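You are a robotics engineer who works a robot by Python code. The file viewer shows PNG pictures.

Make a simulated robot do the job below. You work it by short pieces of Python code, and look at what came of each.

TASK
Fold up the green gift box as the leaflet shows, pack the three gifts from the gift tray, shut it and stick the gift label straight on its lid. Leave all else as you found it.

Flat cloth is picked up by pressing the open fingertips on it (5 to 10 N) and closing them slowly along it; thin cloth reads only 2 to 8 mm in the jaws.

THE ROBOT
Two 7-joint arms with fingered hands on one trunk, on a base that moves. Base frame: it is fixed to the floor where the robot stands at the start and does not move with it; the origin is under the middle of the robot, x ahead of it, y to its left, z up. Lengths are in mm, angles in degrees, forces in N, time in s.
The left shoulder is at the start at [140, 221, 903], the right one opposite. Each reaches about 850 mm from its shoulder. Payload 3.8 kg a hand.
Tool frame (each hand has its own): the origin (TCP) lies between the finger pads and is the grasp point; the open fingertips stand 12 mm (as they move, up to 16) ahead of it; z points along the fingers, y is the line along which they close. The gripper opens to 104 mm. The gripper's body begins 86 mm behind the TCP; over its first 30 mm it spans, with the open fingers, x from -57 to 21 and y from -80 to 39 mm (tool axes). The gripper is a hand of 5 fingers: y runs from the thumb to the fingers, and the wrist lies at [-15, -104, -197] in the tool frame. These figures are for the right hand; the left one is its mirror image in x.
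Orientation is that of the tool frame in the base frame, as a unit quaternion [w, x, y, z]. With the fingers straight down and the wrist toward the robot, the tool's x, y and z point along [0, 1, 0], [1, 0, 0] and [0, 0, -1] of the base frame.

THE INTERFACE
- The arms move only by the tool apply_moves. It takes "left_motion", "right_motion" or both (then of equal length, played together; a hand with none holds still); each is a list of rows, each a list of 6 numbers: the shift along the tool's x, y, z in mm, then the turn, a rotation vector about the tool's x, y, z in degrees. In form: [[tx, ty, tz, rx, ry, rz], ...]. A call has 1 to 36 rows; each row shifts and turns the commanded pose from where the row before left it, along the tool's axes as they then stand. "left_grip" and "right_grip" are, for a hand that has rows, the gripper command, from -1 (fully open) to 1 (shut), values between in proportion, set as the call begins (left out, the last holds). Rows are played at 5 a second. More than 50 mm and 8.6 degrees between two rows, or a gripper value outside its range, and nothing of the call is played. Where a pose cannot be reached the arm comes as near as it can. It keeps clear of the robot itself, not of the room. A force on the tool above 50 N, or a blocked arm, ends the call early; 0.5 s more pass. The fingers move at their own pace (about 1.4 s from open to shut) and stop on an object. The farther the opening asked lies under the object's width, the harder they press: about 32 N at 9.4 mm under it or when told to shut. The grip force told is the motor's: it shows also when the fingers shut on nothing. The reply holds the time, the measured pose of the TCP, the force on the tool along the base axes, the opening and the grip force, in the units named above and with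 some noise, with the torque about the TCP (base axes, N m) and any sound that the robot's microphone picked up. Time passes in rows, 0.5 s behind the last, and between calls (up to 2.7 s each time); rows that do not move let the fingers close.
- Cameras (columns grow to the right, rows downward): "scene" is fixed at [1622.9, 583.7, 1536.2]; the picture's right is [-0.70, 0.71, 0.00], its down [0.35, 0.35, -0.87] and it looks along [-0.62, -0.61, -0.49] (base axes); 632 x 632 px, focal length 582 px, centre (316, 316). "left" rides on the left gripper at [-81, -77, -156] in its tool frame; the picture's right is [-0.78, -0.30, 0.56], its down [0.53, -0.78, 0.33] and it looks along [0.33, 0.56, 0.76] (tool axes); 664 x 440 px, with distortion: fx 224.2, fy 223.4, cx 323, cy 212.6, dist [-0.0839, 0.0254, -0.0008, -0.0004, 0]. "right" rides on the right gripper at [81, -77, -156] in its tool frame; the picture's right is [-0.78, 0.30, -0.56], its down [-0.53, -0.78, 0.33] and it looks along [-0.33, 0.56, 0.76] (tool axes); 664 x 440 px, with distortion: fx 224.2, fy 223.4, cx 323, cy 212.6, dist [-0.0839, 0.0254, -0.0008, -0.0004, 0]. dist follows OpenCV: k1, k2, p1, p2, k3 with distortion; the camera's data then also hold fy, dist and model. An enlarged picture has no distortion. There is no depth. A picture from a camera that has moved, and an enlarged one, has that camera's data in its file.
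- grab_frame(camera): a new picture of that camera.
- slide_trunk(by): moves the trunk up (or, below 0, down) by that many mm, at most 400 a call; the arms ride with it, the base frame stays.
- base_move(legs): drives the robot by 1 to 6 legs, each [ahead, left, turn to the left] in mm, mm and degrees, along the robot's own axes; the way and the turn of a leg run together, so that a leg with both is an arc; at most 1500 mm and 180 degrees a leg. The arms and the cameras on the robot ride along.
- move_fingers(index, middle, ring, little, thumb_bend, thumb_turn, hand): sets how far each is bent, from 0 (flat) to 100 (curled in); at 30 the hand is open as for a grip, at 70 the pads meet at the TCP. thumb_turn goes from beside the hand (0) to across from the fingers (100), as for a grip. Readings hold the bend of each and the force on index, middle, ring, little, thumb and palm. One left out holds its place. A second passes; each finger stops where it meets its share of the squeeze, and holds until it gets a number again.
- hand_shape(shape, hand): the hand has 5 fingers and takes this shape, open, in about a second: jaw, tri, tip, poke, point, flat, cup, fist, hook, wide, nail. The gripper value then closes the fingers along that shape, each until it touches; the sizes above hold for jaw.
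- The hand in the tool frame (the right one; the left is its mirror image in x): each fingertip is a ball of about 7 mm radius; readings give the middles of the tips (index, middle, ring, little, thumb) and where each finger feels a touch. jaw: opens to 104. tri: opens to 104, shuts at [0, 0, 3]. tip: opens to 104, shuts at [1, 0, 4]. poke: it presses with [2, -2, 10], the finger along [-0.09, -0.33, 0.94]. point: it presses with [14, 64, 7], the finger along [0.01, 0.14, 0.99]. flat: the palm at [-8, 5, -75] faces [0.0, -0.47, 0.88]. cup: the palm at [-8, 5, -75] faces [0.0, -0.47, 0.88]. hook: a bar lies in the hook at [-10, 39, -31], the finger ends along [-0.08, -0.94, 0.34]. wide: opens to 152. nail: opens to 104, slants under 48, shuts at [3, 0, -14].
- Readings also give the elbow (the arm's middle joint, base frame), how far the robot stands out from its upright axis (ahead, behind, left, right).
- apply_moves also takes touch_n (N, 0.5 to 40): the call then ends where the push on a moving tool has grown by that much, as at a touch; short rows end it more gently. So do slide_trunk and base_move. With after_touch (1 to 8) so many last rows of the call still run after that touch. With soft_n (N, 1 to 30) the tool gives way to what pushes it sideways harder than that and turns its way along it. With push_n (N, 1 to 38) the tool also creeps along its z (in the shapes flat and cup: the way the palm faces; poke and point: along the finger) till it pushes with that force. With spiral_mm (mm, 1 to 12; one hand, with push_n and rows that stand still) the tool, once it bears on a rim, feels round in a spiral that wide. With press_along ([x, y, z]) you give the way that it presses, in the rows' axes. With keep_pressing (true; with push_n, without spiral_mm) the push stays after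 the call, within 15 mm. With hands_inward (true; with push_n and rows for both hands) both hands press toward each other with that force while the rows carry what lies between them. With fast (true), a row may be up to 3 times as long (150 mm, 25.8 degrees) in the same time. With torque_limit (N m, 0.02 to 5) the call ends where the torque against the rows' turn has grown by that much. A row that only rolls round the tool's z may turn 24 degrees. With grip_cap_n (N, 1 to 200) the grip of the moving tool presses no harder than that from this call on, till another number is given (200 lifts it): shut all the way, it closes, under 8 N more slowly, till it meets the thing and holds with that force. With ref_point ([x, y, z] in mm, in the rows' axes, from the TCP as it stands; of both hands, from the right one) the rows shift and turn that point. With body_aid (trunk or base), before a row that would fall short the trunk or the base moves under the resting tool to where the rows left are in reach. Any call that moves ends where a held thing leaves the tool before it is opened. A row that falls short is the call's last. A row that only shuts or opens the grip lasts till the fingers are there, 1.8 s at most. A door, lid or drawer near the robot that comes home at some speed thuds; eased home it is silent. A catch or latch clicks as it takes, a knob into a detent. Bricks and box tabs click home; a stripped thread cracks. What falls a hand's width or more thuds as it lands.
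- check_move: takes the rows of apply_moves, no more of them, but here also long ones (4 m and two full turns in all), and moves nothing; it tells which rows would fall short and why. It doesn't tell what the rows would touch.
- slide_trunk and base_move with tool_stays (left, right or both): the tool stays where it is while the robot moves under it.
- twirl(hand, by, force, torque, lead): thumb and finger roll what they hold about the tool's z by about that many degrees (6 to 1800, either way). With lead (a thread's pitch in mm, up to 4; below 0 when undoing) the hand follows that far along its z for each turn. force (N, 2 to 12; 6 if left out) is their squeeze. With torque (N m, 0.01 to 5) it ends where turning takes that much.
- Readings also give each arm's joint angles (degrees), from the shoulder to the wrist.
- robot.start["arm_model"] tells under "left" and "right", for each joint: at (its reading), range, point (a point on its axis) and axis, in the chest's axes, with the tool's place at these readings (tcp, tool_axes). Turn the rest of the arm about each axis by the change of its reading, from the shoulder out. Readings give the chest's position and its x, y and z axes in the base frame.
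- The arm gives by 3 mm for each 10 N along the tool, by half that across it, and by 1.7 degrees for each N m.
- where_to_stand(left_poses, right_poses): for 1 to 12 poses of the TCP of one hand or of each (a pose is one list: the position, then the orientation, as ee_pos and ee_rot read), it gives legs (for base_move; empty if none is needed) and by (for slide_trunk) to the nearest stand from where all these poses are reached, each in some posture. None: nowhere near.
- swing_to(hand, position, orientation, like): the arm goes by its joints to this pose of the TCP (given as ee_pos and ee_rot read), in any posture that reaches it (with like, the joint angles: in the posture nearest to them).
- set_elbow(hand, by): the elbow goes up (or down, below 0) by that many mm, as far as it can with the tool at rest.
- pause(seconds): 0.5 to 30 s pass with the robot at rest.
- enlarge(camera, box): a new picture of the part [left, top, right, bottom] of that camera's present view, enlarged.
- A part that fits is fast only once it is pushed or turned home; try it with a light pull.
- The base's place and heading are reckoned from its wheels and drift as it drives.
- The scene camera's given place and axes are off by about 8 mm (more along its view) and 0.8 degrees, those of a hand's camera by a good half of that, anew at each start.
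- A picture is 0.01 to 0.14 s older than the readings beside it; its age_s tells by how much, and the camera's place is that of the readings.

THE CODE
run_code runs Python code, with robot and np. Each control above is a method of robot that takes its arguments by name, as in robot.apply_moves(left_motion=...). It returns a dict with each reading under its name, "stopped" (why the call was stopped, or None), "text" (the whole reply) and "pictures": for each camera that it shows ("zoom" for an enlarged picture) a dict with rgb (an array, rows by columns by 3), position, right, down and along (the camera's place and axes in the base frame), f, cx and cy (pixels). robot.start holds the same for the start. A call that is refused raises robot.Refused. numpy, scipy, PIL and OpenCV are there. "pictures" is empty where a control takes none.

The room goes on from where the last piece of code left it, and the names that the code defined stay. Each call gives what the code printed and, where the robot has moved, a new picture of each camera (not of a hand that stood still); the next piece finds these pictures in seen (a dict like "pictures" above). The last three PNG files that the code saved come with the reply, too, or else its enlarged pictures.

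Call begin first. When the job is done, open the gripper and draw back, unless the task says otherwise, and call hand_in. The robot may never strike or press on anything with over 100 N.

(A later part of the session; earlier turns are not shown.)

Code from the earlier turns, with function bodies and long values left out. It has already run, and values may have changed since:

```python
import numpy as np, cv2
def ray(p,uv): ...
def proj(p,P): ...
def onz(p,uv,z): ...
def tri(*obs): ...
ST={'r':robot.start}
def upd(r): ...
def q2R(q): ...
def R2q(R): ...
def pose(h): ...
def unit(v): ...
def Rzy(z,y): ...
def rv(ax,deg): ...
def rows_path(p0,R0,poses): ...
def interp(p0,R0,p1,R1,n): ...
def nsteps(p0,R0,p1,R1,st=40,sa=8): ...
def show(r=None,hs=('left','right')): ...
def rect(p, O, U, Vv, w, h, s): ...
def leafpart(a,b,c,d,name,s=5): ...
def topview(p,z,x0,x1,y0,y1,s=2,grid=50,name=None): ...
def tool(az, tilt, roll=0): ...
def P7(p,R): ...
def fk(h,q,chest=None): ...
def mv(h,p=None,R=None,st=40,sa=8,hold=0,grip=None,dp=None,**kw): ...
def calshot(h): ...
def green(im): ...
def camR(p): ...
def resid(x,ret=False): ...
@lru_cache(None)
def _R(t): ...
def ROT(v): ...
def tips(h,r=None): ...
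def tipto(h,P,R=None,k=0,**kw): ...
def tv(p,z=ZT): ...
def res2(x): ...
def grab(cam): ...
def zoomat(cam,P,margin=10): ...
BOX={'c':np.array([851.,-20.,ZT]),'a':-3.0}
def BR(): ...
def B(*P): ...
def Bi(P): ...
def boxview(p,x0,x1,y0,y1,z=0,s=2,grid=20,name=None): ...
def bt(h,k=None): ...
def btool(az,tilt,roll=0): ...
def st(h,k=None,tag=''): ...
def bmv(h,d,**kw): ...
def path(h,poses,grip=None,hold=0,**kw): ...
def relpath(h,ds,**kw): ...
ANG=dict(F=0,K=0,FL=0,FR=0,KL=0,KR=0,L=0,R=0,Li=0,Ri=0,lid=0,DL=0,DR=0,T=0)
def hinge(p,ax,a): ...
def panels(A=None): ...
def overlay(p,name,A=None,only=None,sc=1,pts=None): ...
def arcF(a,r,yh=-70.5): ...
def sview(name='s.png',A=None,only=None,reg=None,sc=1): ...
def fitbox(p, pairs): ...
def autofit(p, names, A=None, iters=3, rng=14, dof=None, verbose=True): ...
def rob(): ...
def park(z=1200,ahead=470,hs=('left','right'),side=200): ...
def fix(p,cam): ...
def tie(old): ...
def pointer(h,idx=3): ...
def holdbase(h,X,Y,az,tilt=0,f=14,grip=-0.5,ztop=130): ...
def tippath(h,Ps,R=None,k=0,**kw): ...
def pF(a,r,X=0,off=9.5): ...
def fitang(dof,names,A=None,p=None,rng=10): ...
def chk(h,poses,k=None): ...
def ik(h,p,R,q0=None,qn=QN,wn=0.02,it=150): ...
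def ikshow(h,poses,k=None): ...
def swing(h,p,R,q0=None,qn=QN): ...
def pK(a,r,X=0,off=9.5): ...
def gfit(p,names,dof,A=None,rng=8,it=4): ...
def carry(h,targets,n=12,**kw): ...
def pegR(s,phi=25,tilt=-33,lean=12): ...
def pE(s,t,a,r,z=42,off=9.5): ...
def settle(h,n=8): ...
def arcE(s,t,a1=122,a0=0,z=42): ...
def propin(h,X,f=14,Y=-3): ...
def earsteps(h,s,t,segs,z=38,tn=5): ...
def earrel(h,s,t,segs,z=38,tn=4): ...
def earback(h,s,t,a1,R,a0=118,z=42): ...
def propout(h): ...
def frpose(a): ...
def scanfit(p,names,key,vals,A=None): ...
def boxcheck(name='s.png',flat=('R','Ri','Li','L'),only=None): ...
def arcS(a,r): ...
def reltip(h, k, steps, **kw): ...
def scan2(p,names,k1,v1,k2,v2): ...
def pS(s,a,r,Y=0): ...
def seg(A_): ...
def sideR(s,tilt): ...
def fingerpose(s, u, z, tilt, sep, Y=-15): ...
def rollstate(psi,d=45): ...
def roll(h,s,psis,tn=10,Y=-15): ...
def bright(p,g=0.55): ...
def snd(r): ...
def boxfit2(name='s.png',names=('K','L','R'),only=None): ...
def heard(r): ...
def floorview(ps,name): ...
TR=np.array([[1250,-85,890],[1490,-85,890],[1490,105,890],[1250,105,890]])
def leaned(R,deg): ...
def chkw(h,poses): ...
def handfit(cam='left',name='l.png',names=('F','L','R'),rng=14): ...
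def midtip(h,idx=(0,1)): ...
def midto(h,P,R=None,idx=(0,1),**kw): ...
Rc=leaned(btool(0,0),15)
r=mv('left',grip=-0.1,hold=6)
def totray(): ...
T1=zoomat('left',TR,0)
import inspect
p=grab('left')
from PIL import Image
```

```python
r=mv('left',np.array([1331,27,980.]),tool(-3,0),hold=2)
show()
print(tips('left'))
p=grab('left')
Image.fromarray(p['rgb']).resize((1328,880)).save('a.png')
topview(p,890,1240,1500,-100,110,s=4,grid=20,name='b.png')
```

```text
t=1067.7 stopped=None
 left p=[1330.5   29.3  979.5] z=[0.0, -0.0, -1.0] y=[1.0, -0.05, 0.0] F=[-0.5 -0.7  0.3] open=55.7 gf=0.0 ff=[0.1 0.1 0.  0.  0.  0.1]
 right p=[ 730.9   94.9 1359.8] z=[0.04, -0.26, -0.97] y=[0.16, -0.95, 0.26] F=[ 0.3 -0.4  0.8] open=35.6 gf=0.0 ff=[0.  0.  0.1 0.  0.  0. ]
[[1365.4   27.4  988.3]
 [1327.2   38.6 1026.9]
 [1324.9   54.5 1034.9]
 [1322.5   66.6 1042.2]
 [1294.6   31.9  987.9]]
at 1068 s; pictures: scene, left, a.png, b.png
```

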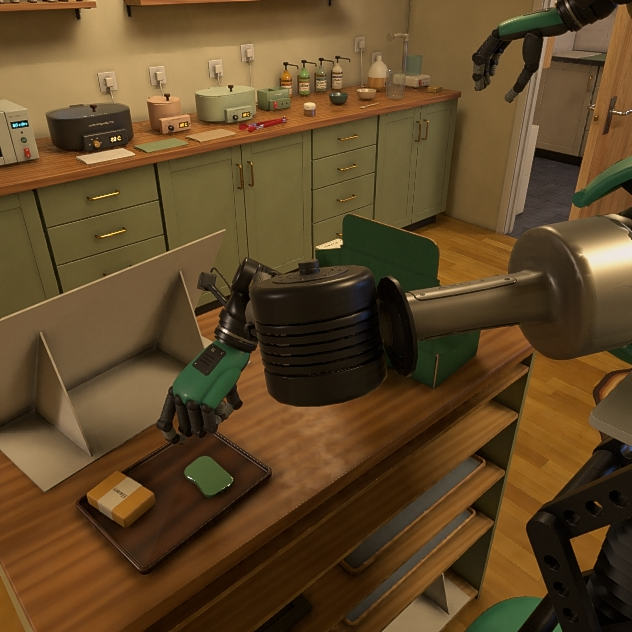

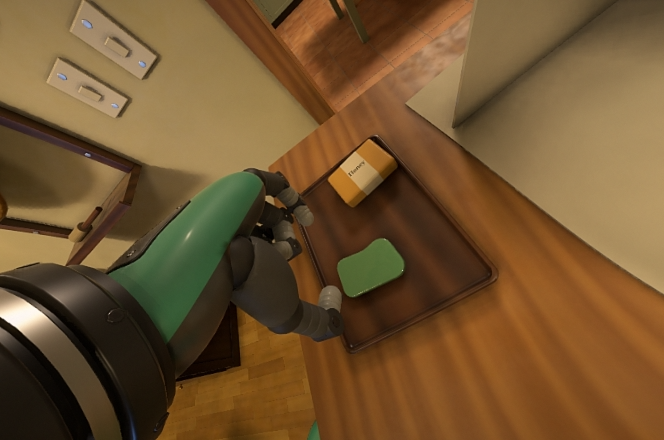

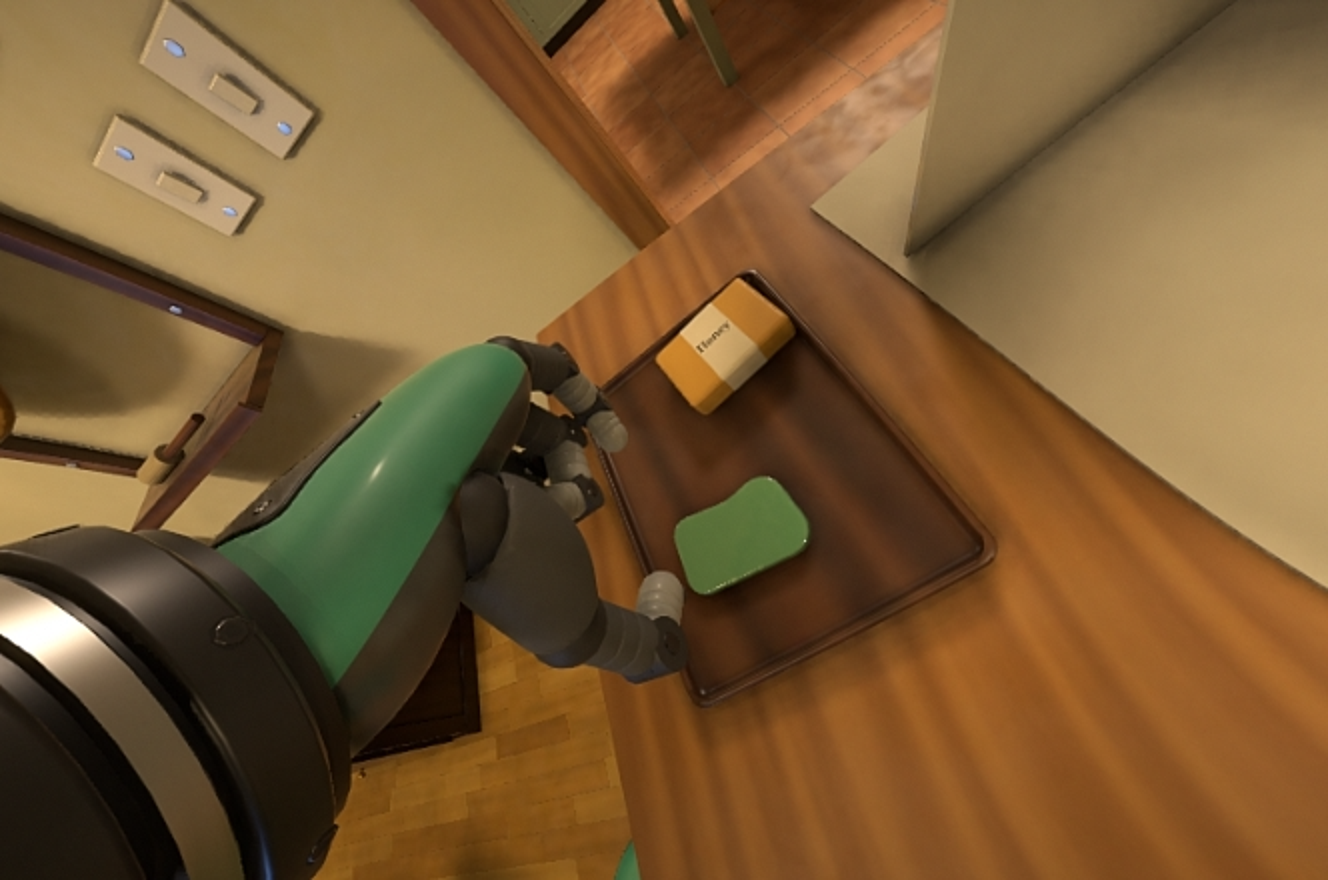

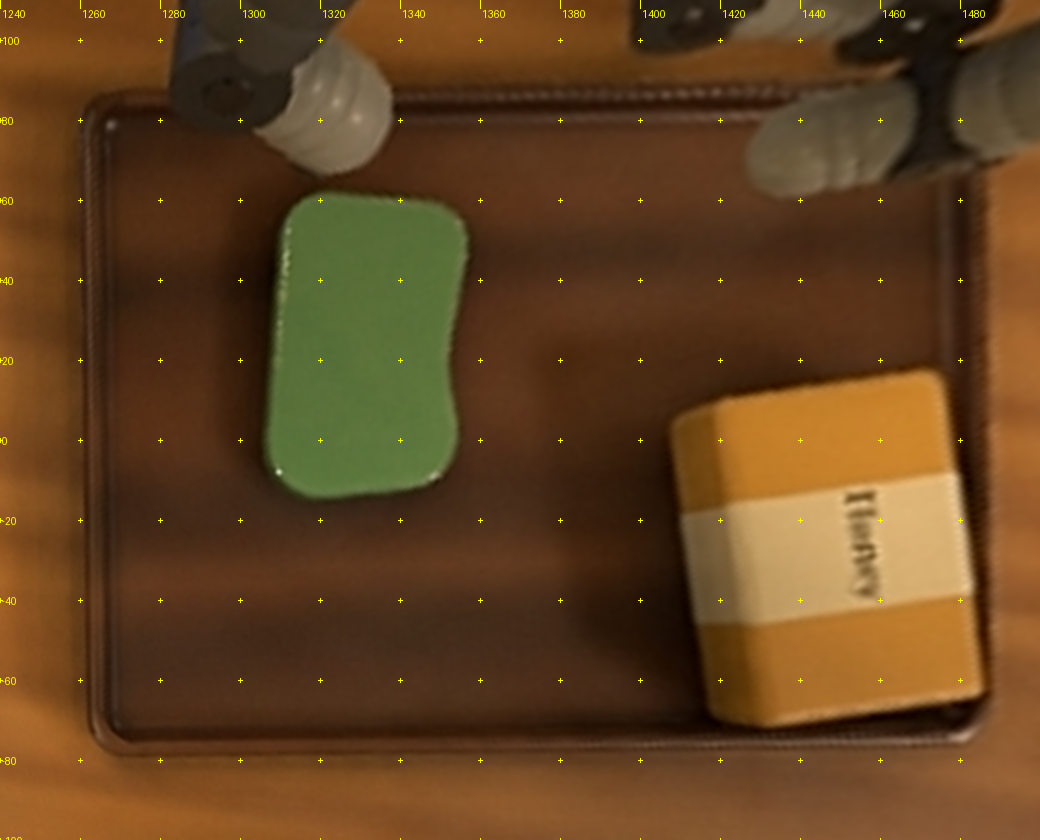

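```python
R=tool(-3,0)
midto('left',np.array([1330.5,24,912.]),R,idx=(0,4),hold=2)
print(tips('left')[[0,4]])
r=mv('left',dp=np.array([0,0,-26.]),st=3,touch_n=2.5)
show(); print(tips('left')[[0,4]])
p=grab('left')
z=zoomat('left',np.array([[1280,-30,880],[1390,80,880],[1280,80,920],[1390,-30,920]]))
Image.fromarray(z['rgb']).save('a.png')
```

```text
[[1384.    20.7  910.4]
 [1313.2   25.4  910.2]]
t=1070.3 stopped=stopped in row 6 (left hand): the force on the tool changed by as much as was asked; the commanded pose now lies on the row's line, as far along as the tool got
 left p=[1348.1   21.7  893.4] z=[-0.0, 0.0, -1.0] y=[1.0, -0.06, -0.0] F=[ 1.3 -0.5  1.1] open=55.8 gf=0.0 ff=[0.1 0.1 0.  0.  1.4 0. ]
 right p=[ 730.9   94.9 1359.8] z=[0.04, -0.26, -0.97] y=[0.16, -0.95, 0.26] F=[ 0.6 -0.5  0.2] open=35.6 gf=0.1 ff=[0. 0. 0. 0. 0. 0.]
[[1383.1   19.7  901.9]
 [1312.2   24.3  902.1]]
at 1070 s; pictures: scene, left, a.png
```

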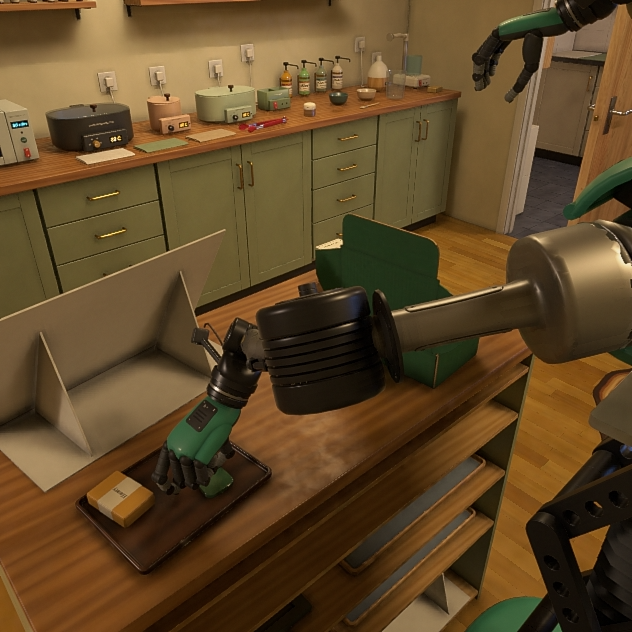

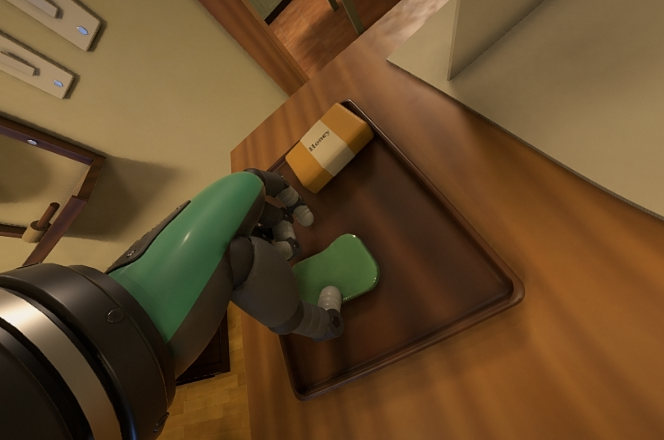

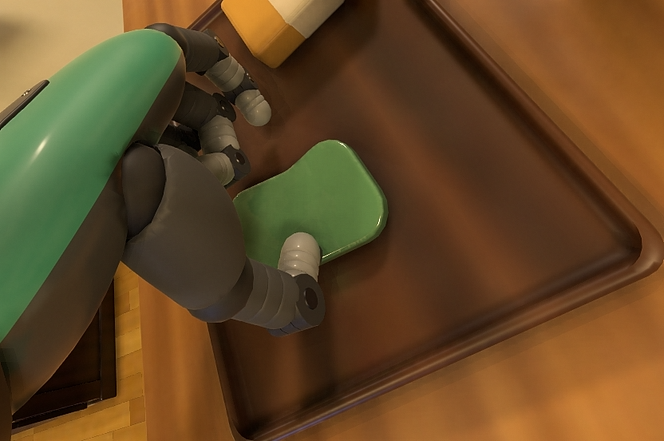

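```python
mv('left',dp=np.array([0,0,12.]),st=6)
midto('left',np.array([1330.5,24,912.]),R,idx=(0,),hold=2)
print(tips('left')[[0,4]])
r=mv('left',dp=np.array([0,0,-26.]),st=3,touch_n=2.5)
show(); print(tips('left')[[0,4]])
z=zoomat('left',np.array([[1280,-30,880],[1390,80,880],[1280,80,920],[1390,-30,920]]))
Image.fromarray(z['rgb']).save('a.png')
```

```text
[[1365.9   22.6  912.6]
 [1295.    26.3  913.7]]
t=1074.7 stopped=stopped in row 9 (left hand): the force on the tool changed by as much as was asked; the commanded pose now lies on the row's line, as far along as the tool got
 left p=[1330.1   23.4  884.8] z=[-0.0, 0.0, -1.0] y=[1.0, -0.06, -0.0] F=[-0.9 -0.3  2.3] open=55.5 gf=0.2 ff=[0.3 0.  0.  0.  0.9 0. ]
 right p=[ 730.8   94.8 1359.8] z=[0.04, -0.26, -0.97] y=[0.16, -0.95, 0.26] F=[-0.1 -0.5 -1.1] open=35.6 gf=0.2 ff=[0.  0.  0.  0.1 0.  0. ]
[[1365.1   21.3  893.4]
 [1294.2   25.3  894.5]]
at 1075 s; pictures: scene, left, a.png
```

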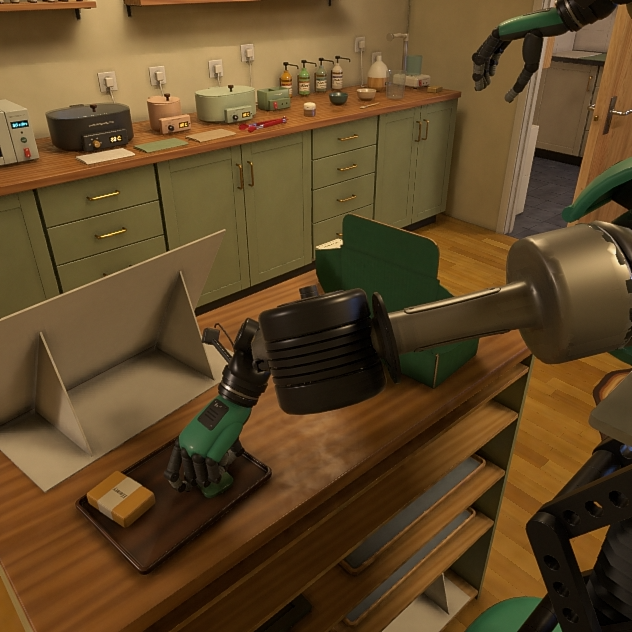

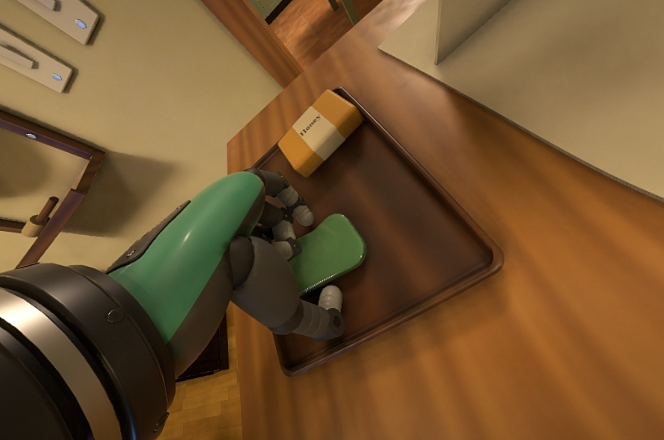

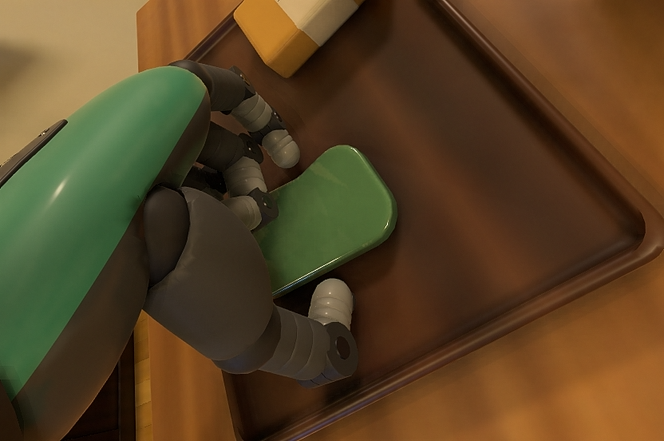

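```python
r=robot.apply_moves(left_motion=[[0,0,0,0,0,0]]*12,left_grip=1,grip_cap_n=7,push_n=3);upd(r)
show(hs=('left',)); print(tips('left')[[0,4]])
z=zoomat('left',np.array([[1280,-30,880],[1390,80,880],[1280,80,920],[1390,-30,920]]))
Image.fromarray(z['rgb']).save('a.png')
r=mv('left',dp=np.array([0,0,16.]),st=5,hold=2)
show(hs=('left',)); print(tips('left')[[0,4]])
z=zoomat('left',np.array([[1280,-30,880],[1390,80,880],[1280,80,920],[1390,-30,920]]))
Image.fromarray(z['rgb']).save('b.png')
```

```text
t=1078.2 stopped=None
 left p=[1330.3   23.6  884.4] z=[0.0, 0.0, -1.0] y=[1.0, -0.05, 0.0] F=[0.  0.8 2.7] open=41.6 gf=7.6 ff=[6.1 0.1 0.1 0.  5.9 0. ]
[[1358.4   19.7  898.2]
 [1301.3   23.3  899.5]]
t=1079.6 stopped=None
 left p=[1330.9   25.3  899.1] z=[0.0, 0.0, -1.0] y=[1.0, -0.06, -0.0] F=[-1.   0.4 -0.5] open=41.4 gf=7.0 ff=[5.5 0.1 0.1 0.  5.5 0. ]
[[1359.    21.3  912.9]
 [1301.9   24.5  913.1]]
at 1080 s; pictures: scene, left, a.png, b.png
```

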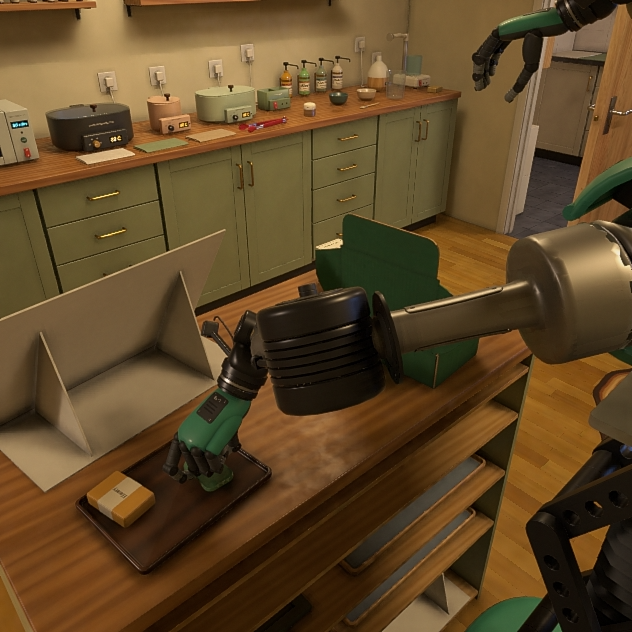

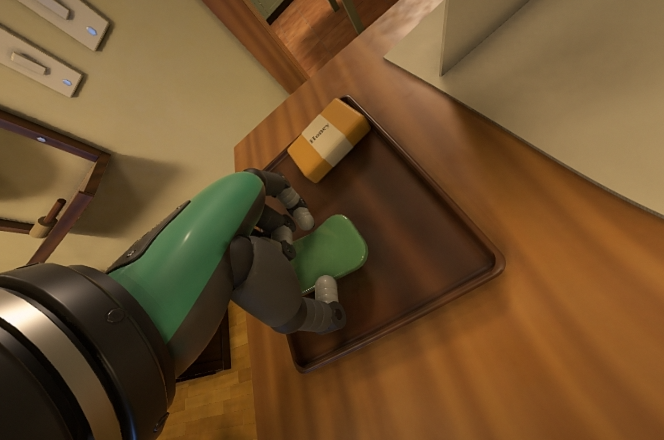

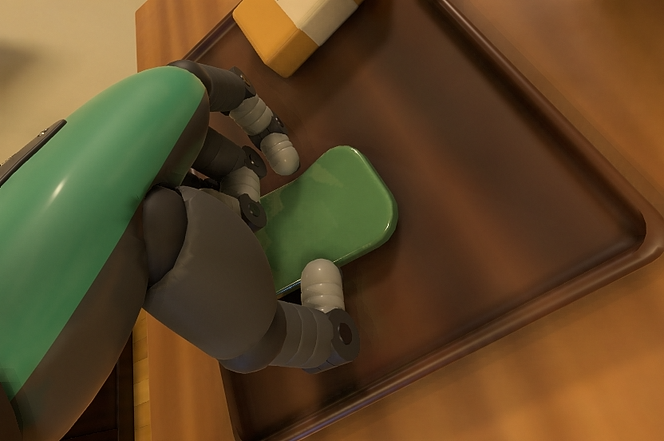

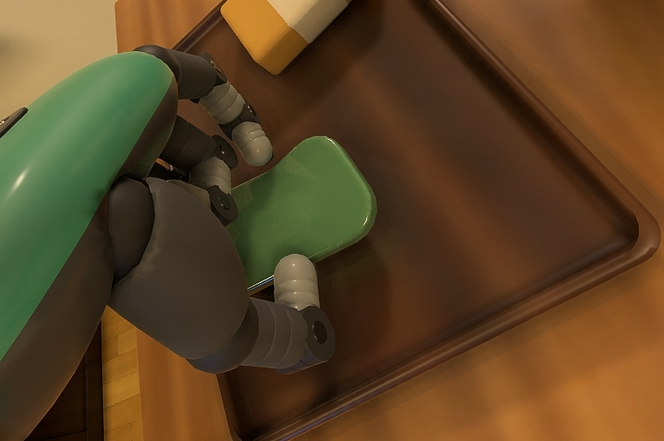

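```python
r=mv('left',dp=np.array([0,0,30.]),st=8,hold=1)
show(hs=('left',))
print(chkw('left',[(np.array([1330,25,990.]),tool(-3,0)),(np.array([1300,20,1000.]),tool(-88,0)),(np.array([1220,0,1220.]),tool(-88,0))]))
print(chkw('left',[(np.array([1330,25,990.]),tool(-3,0)),(np.array([1300,20,1000.]),tool(-88,5)),(np.array([1220,0,1220.]),tool(-88,10))]))
z=zoomat('left',np.array([[1280,-30,910],[1390,80,910],[1280,80,950],[1390,-30,950]]))
Image.fromarray(z['rgb']).save('b.png')
print(ST['r']['text'][-900:])
```

```text
t=1080.8 stopped=None
 left p=[1331.7   22.8  930.1] z=[0.0, 0.0, -1.0] y=[1.0, -0.06, -0.0] F=[-0.5  0.4 -0.8] open=41.4 gf=7.2 ff=[5.5 0.1 0.  0.  5.5 0.1]
every row is in reach
True
every row is in reach
True
83.6, 296.5, 1270.3]
right_ee_pos: [730.9, 94.8, 1359.9]
right_ee_rot: [0.13, 0.988, 0.081, 0.011]
right_ft_force: [-0.9, -0.1, 0.1]
right_wrist_torque: [0.01, -0.01, -0.03]
right_opening: 35.6
right_finger_force: 0.1
right_shape: jaw
right_bend: [56.0, 56.0, 56.0, 56.0, 58.0, 100.0]
right_finger forces: [0.1, 0.0, 0.0, 0.1, 0.1, 0.0]
right_fingertips: [[6.3, 25.2, 4.4], [-11.2, 25.0, 3.9], [-28.4, 25.6, 0.3], [-43.1, 27.9, -12.6], [-1.0, -26.1, 2.9]]
right_joint angles: [77.0, 57.4, -34.6, 123.9, 69.8, -93.6, 40.2]
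right_elbow: [478.0, 362.7, 1304.0]
left joints allow a turn about the tool's z of: [90.0, -80.0]
trunk travel left (down, up): [-392.0, 64.0]
robot x, y, heading: [948.8, 517.1, -93.9]
stands out: [502.0, 389.0, 521.0, 537.0]
chest position: [950.5, 542.6, 1323.1]
chest axes: [[-0.0758, -0.997, -0.0122], [0.9971, -0.0758, -0.0001], [-0.0008, -0.0121, 0.9999]]
stops so far: 1
at 1081 s; pictures: scene, left, b.png
```

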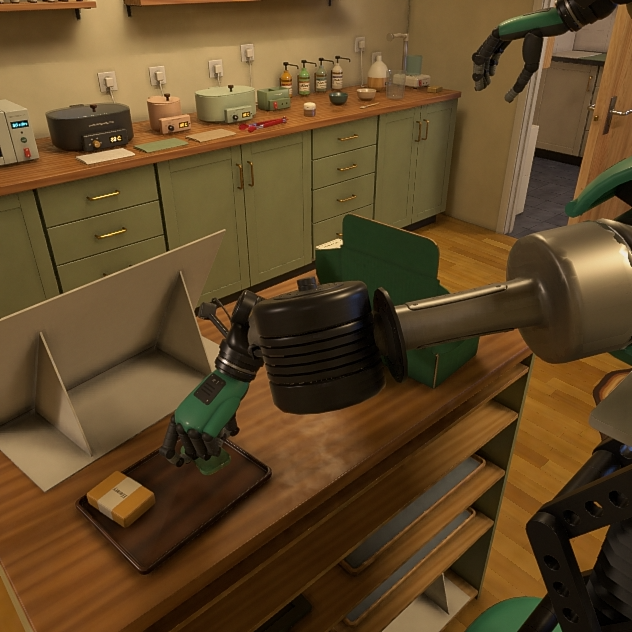

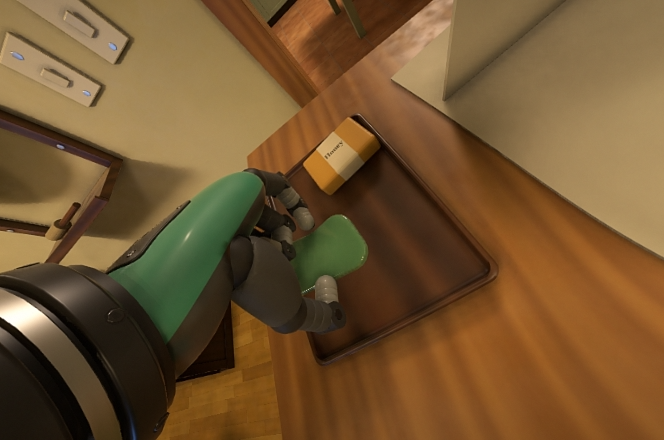

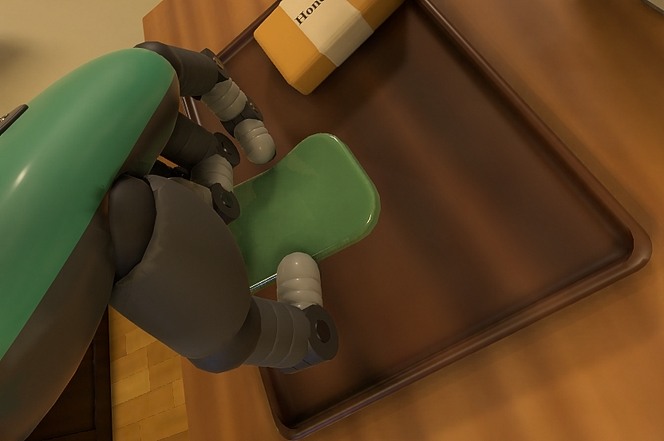

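```python
r=mv('left',np.array([1320,22,940.]),tool(-88,0),st=10,sa=5,hold=1)
show(hs=('left',))
p=grab('left'); Image.fromarray(p['rgb']).save('a.png')
if ST['r']['left_opening']>38 and ST['r']['stopped'] is None:
    r=mv('left',np.array([1220,10,1215.]),tool(-88,0),st=16,sa=5,hold=1)
    show()
    print(ST['r']['left_joint angles'],ST['r']['left_elbow'])
```

```text
t=1084.7 stopped=None
 left p=[1321.1   22.7  940.8] z=[-0.0, -0.0, -1.0] y=[0.04, -1.0, 0.0] F=[ 0.5  0.4 -0.9] open=41.4 gf=6.8 ff=[5.6 0.1 0.  0.  5.5 0. ]
t=1089.1 stopped=None
 left p=[1217.8    9.5 1212.4] z=[0.0, 0.0, -1.0] y=[0.03, -1.0, -0.0] F=[-0.3 -0.5 -1.1] open=41.4 gf=7.0 ff=[7.9 0.1 0.1 0.  7.9 0.1]
 right p=[ 730.9   94.7 1359.9] z=[0.04, -0.26, -0.97] y=[0.16, -0.95, 0.26] F=[ 0.6 -0.4  0.2] open=35.6 gf=0.0 ff=[0.  0.  0.  0.  0.  0.1]
[104.2, 74.9, -90.9, 114.4, 71.3, -74.1, 47.8] [1433.3, 365.6, 1350.9]
at 1089 s; pictures: scene, left, a.png
```

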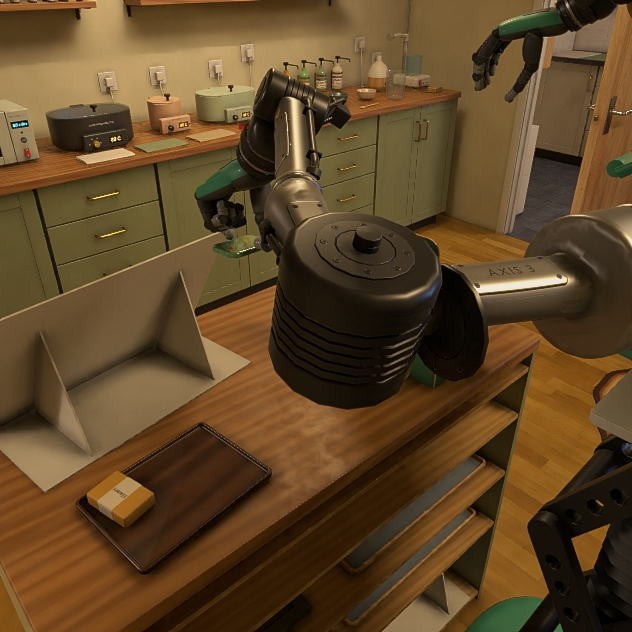

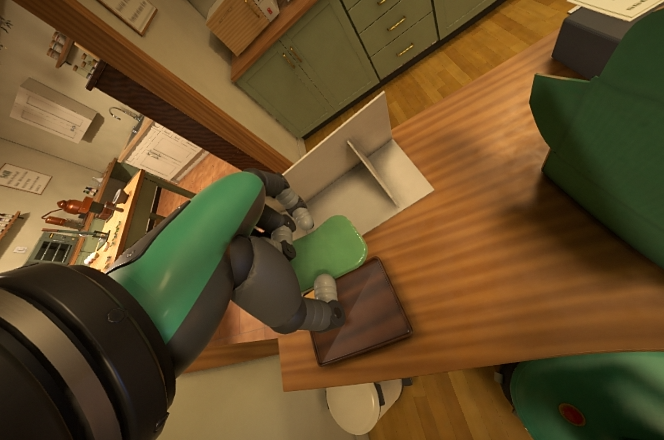

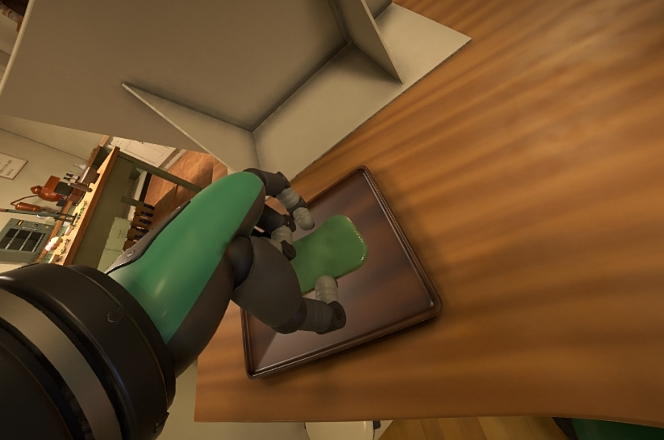

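```python
r=robot.base_move(legs=[[-10,-410,0]]);upd(r)
show()
print(BOX)
if ST['r']['left_opening']>38:
    print(Bi(pose('left')[0]))
    r=mv('left',B(-20,-15,230),btool(0,0),st=14,hold=1)
    show(hs=('left',))
    handfit()
    print(BOX)
```

```text
t=1092.5 stopped=None
 left p=[ 810.8   50.4 1213.3] z=[0.01, -0.0, -1.0] y=[0.04, -1.0, 0.0] F=[ 0.6  0.2 -0.7] open=41.5 gf=7.0 ff=[7.2 0.1 0.1 0.  7.2 0.1]
 right p=[ 322.4  133.  1360.3] z=[0.05, -0.26, -0.97] y=[0.17, -0.95, 0.26] F=[0.4 1.5 0.3] open=35.6 gf=0.1 ff=[0.  0.  0.  0.1 0.  0. ]
{'c': array([840.5,  40.1, 882.4]), 'a': np.float64(-90.24422941021528)}
[-10.2 -29.7 330.9]
t=1094.8 stopped=None
 left p=[ 828.9   60.1 1111.3] z=[-0.0, -0.0, -1.0] y=[-0.0, -1.0, 0.0] F=[ 1.1 -0.9 -0.8] open=42.0 gf=7.0 ff=[7.1 0.1 0.  0.  7.1 0. ]
fit [847.2  39.  -90.1] n 114 med 1.5
{'c': array([847.2,  39. , 882.4]), 'a': np.float64(-90.14004746857378)}
at 1095 s; pictures: scene, right, left, l.png
```

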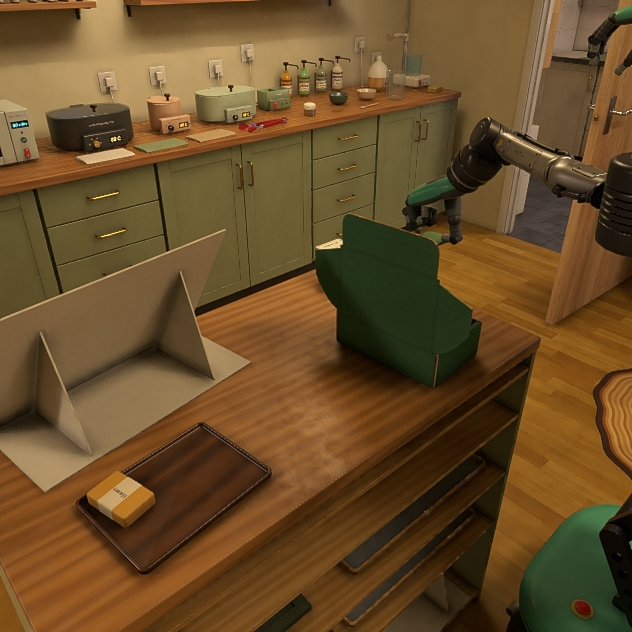

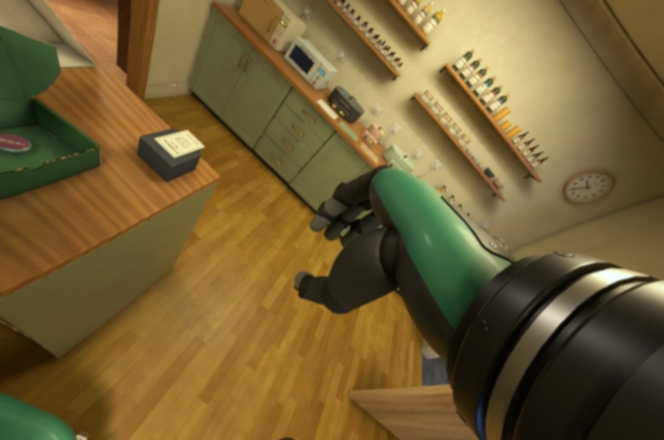

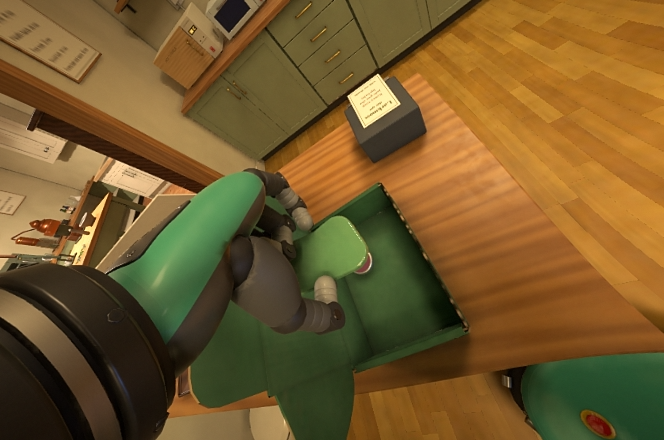

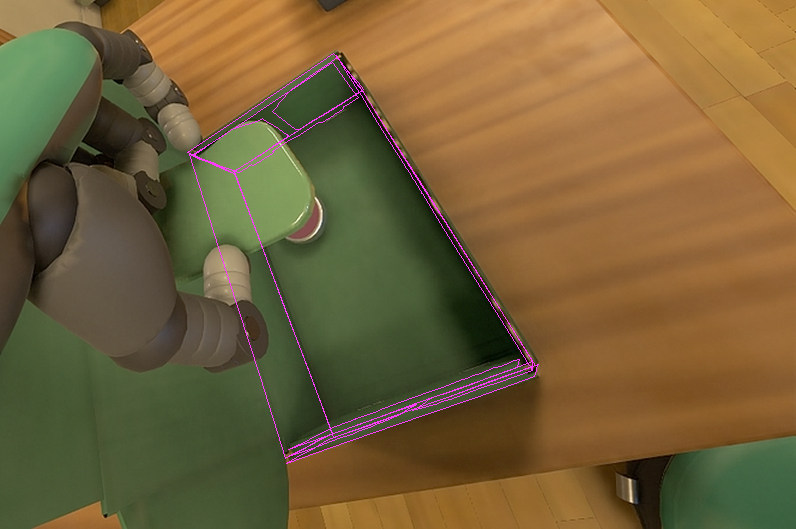

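```python
r=mv('left',B(-40,0,120),btool(0,0),st=14,hold=1)
r=mv('left',B(-40,0,25),btool(0,0),st=5,touch_n=2.5)
show(hs=('left',)); print(Bi(pose('left')[0]))
if r['stopped'] is None:
    r=mv('left',B(-40,0,-3),btool(0,0),st=2.5,touch_n=2)
    show(hs=('left',)); print(Bi(pose('left')[0]))
p=grab('left'); Image.fromarray(p['rgb']).resize((1328,880)).save('a.png')
```

```text
t=1102.3 stopped=None
 left p=[847.6  78.  906.8] z=[-0.0, -0.0, -1.0] y=[0.0, -1.0, -0.0] F=[-0.2 -0.3 -0.6] open=41.9 gf=7.5 ff=[6.8 0.  0.  0.  6.9 0. ]
[-39.    0.3  24.4]
t=1105.0 stopped=stopped in row 11 (left hand): the force on the tool changed by as much as was asked; the commanded pose now lies on the row's line, as far along as the tool got
 left p=[846.7  79.4 882.6] z=[-0.0, 0.0, -1.0] y=[-0.01, -1.0, 0.0] F=[-0.1 -0.8 -0.8] open=42.0 gf=7.1 ff=[7.5 0.1 0.1 0.  7.1 0.1]
[-40.4  -0.6   0.2]
at 1105 s; pictures: scene, left, a.png
```

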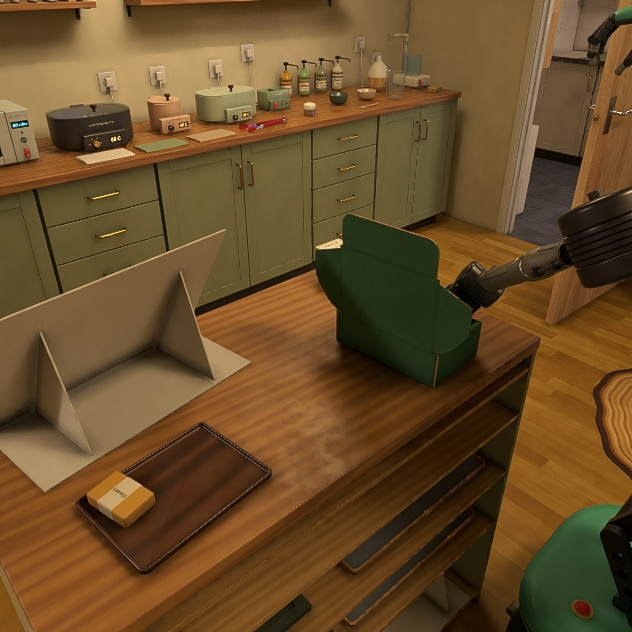

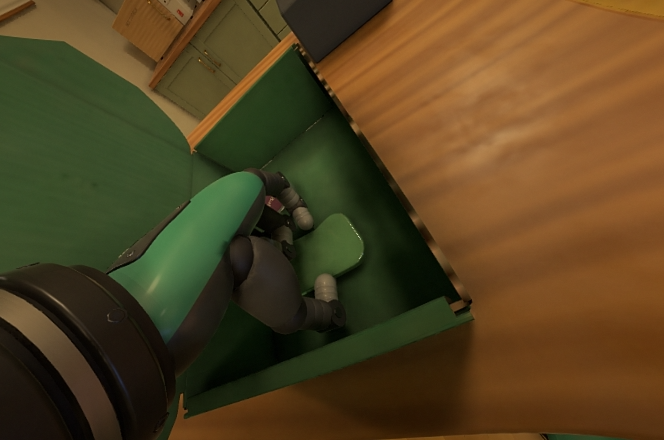

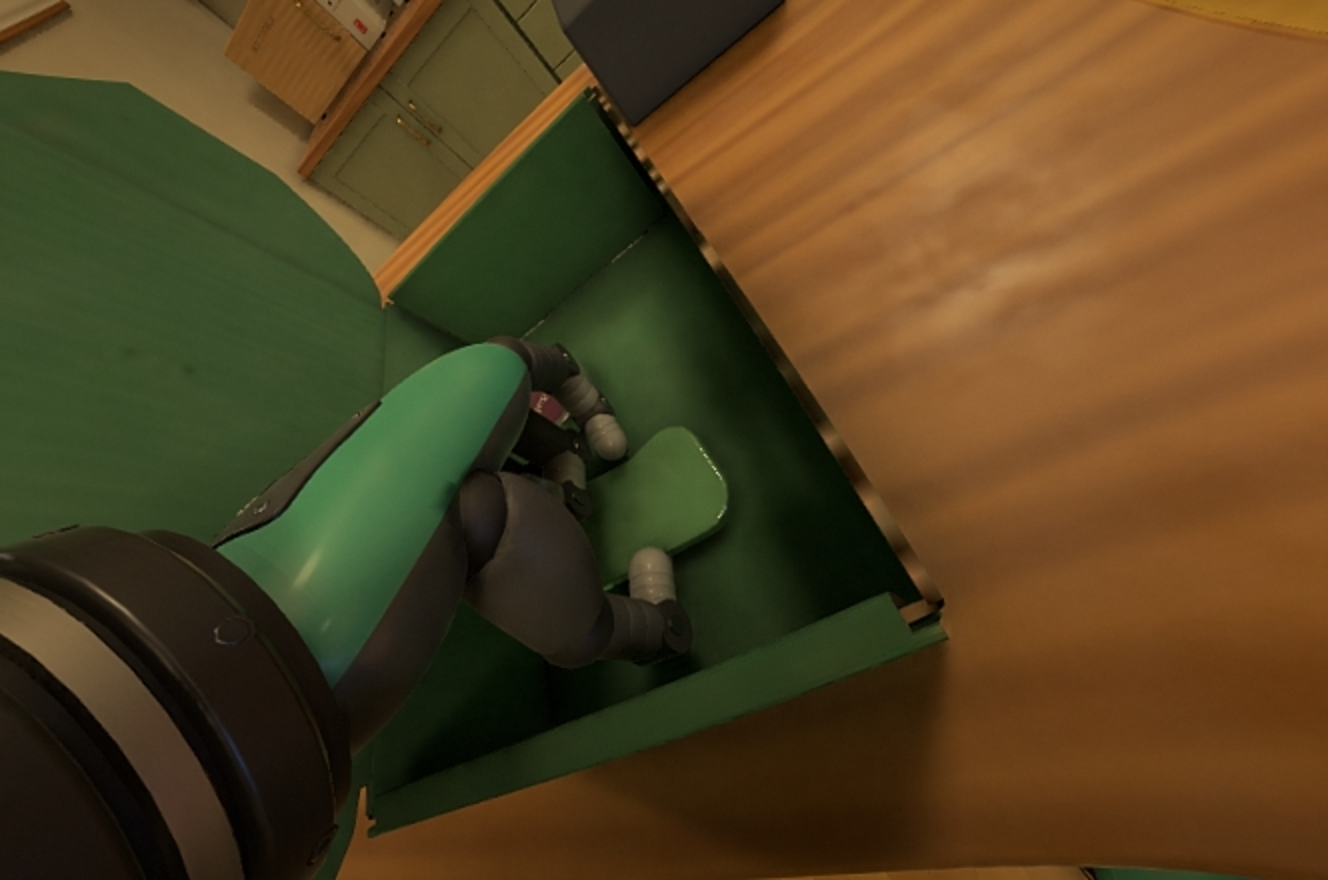

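```python
r=robot.apply_moves(left_motion=[[0,0,-0.4,0,0,0]]*5,left_grip=-0.05);upd(r)
show(hs=('left',))
r=mv('left',B(-40,0,40),btool(0,0),st=6,touch_n=3)
r=mv('left',B(-20,-15,230),btool(0,0),st=25,hold=2)
show(hs=('left',))
handfit()
p=grab('left')
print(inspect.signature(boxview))
boxview(p,7,-130,130,-90,90,s=4,name='b.png') if False else None
```

```text
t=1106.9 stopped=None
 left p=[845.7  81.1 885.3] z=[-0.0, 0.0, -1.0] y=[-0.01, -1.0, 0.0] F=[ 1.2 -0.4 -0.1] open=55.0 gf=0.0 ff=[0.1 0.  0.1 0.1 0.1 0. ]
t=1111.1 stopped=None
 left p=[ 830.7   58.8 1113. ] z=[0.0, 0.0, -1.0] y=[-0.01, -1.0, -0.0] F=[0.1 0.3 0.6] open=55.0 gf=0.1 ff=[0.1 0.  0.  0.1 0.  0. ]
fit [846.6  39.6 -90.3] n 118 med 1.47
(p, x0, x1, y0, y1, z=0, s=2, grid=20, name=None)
at 1111 s; pictures: scene, left, l.png
```

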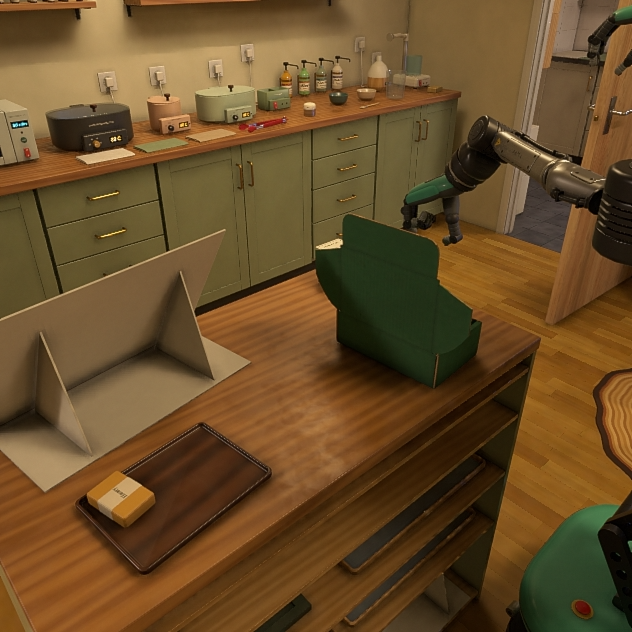

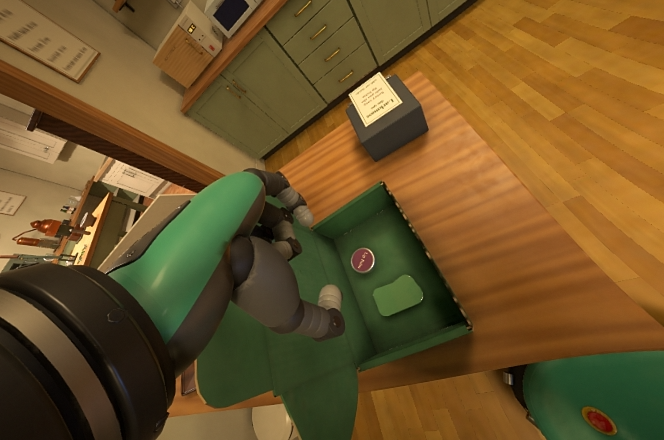

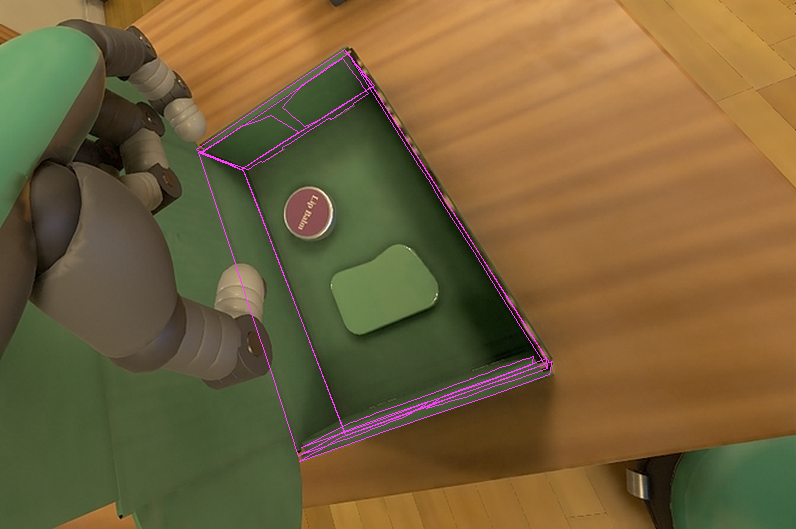

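```python
boxview(p,-130,130,-90,90,z=8,s=4,name='c.png')
totray()
r=robot.hand_shape(shape='tri',hand='left');upd(r)
show()
print(chkw('left',[(np.array([1440,0,1060.]),tool(-82,0)),(np.array([1441,-28,900.]),tool(-82,0))]))
r=mv('left',np.array([1440,10,1040.]),tool(-82,0),hold=3)
show(hs=('left',)); print(tips('left'))
p=grab('left')
topview(p,907,1340,1540,-140,60,s=4,grid=20,name='b.png')
Image.fromarray(p['rgb']).resize((1328,880)).save('a.png')
```

```text
[945.8, 516.5, -94.2] None [97.8, 77.3, -81.5, 119.4, 63.2, -72.0, 51.5]
t=1117.2 stopped=None
 left p=[1211.8    3.7 1240.1] z=[0.01, -0.17, -0.99] y=[0.04, -0.98, 0.17] F=[-0.5 -0.6  0.6] open=101.1 gf=0.0 ff=[0.1 0.  0.  0.1 0.  0. ]
 right p=[ 728.9   94.4 1359. ] z=[0.05, -0.26, -0.97] y=[0.16, -0.95, 0.26] F=[ 0.3 -0.8 -0.3] open=35.6 gf=0.1 ff=[0. 0. 0. 0. 0. 0.]
every row is in reach
True
t=1119.7 stopped=None
 left p=[1440.6   11.8 1038.6] z=[-0.0, 0.0, -1.0] y=[0.14, -0.99, -0.0] F=[-0.1  0.  -0.2] open=103.0 gf=0.0 ff=[0.1 0.1 0.  0.1 0.  0. ]
[[1441.3  -45.7 1035.6]
 [1457.6  -44.8 1034.6]
 [1464.3   21.9 1093.4]
 [1475.    24.2 1101.4]
 [1433.    70.5 1037. ]]
at 1120 s; pictures: scene, right, left, c.png, b.png, a.png
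```

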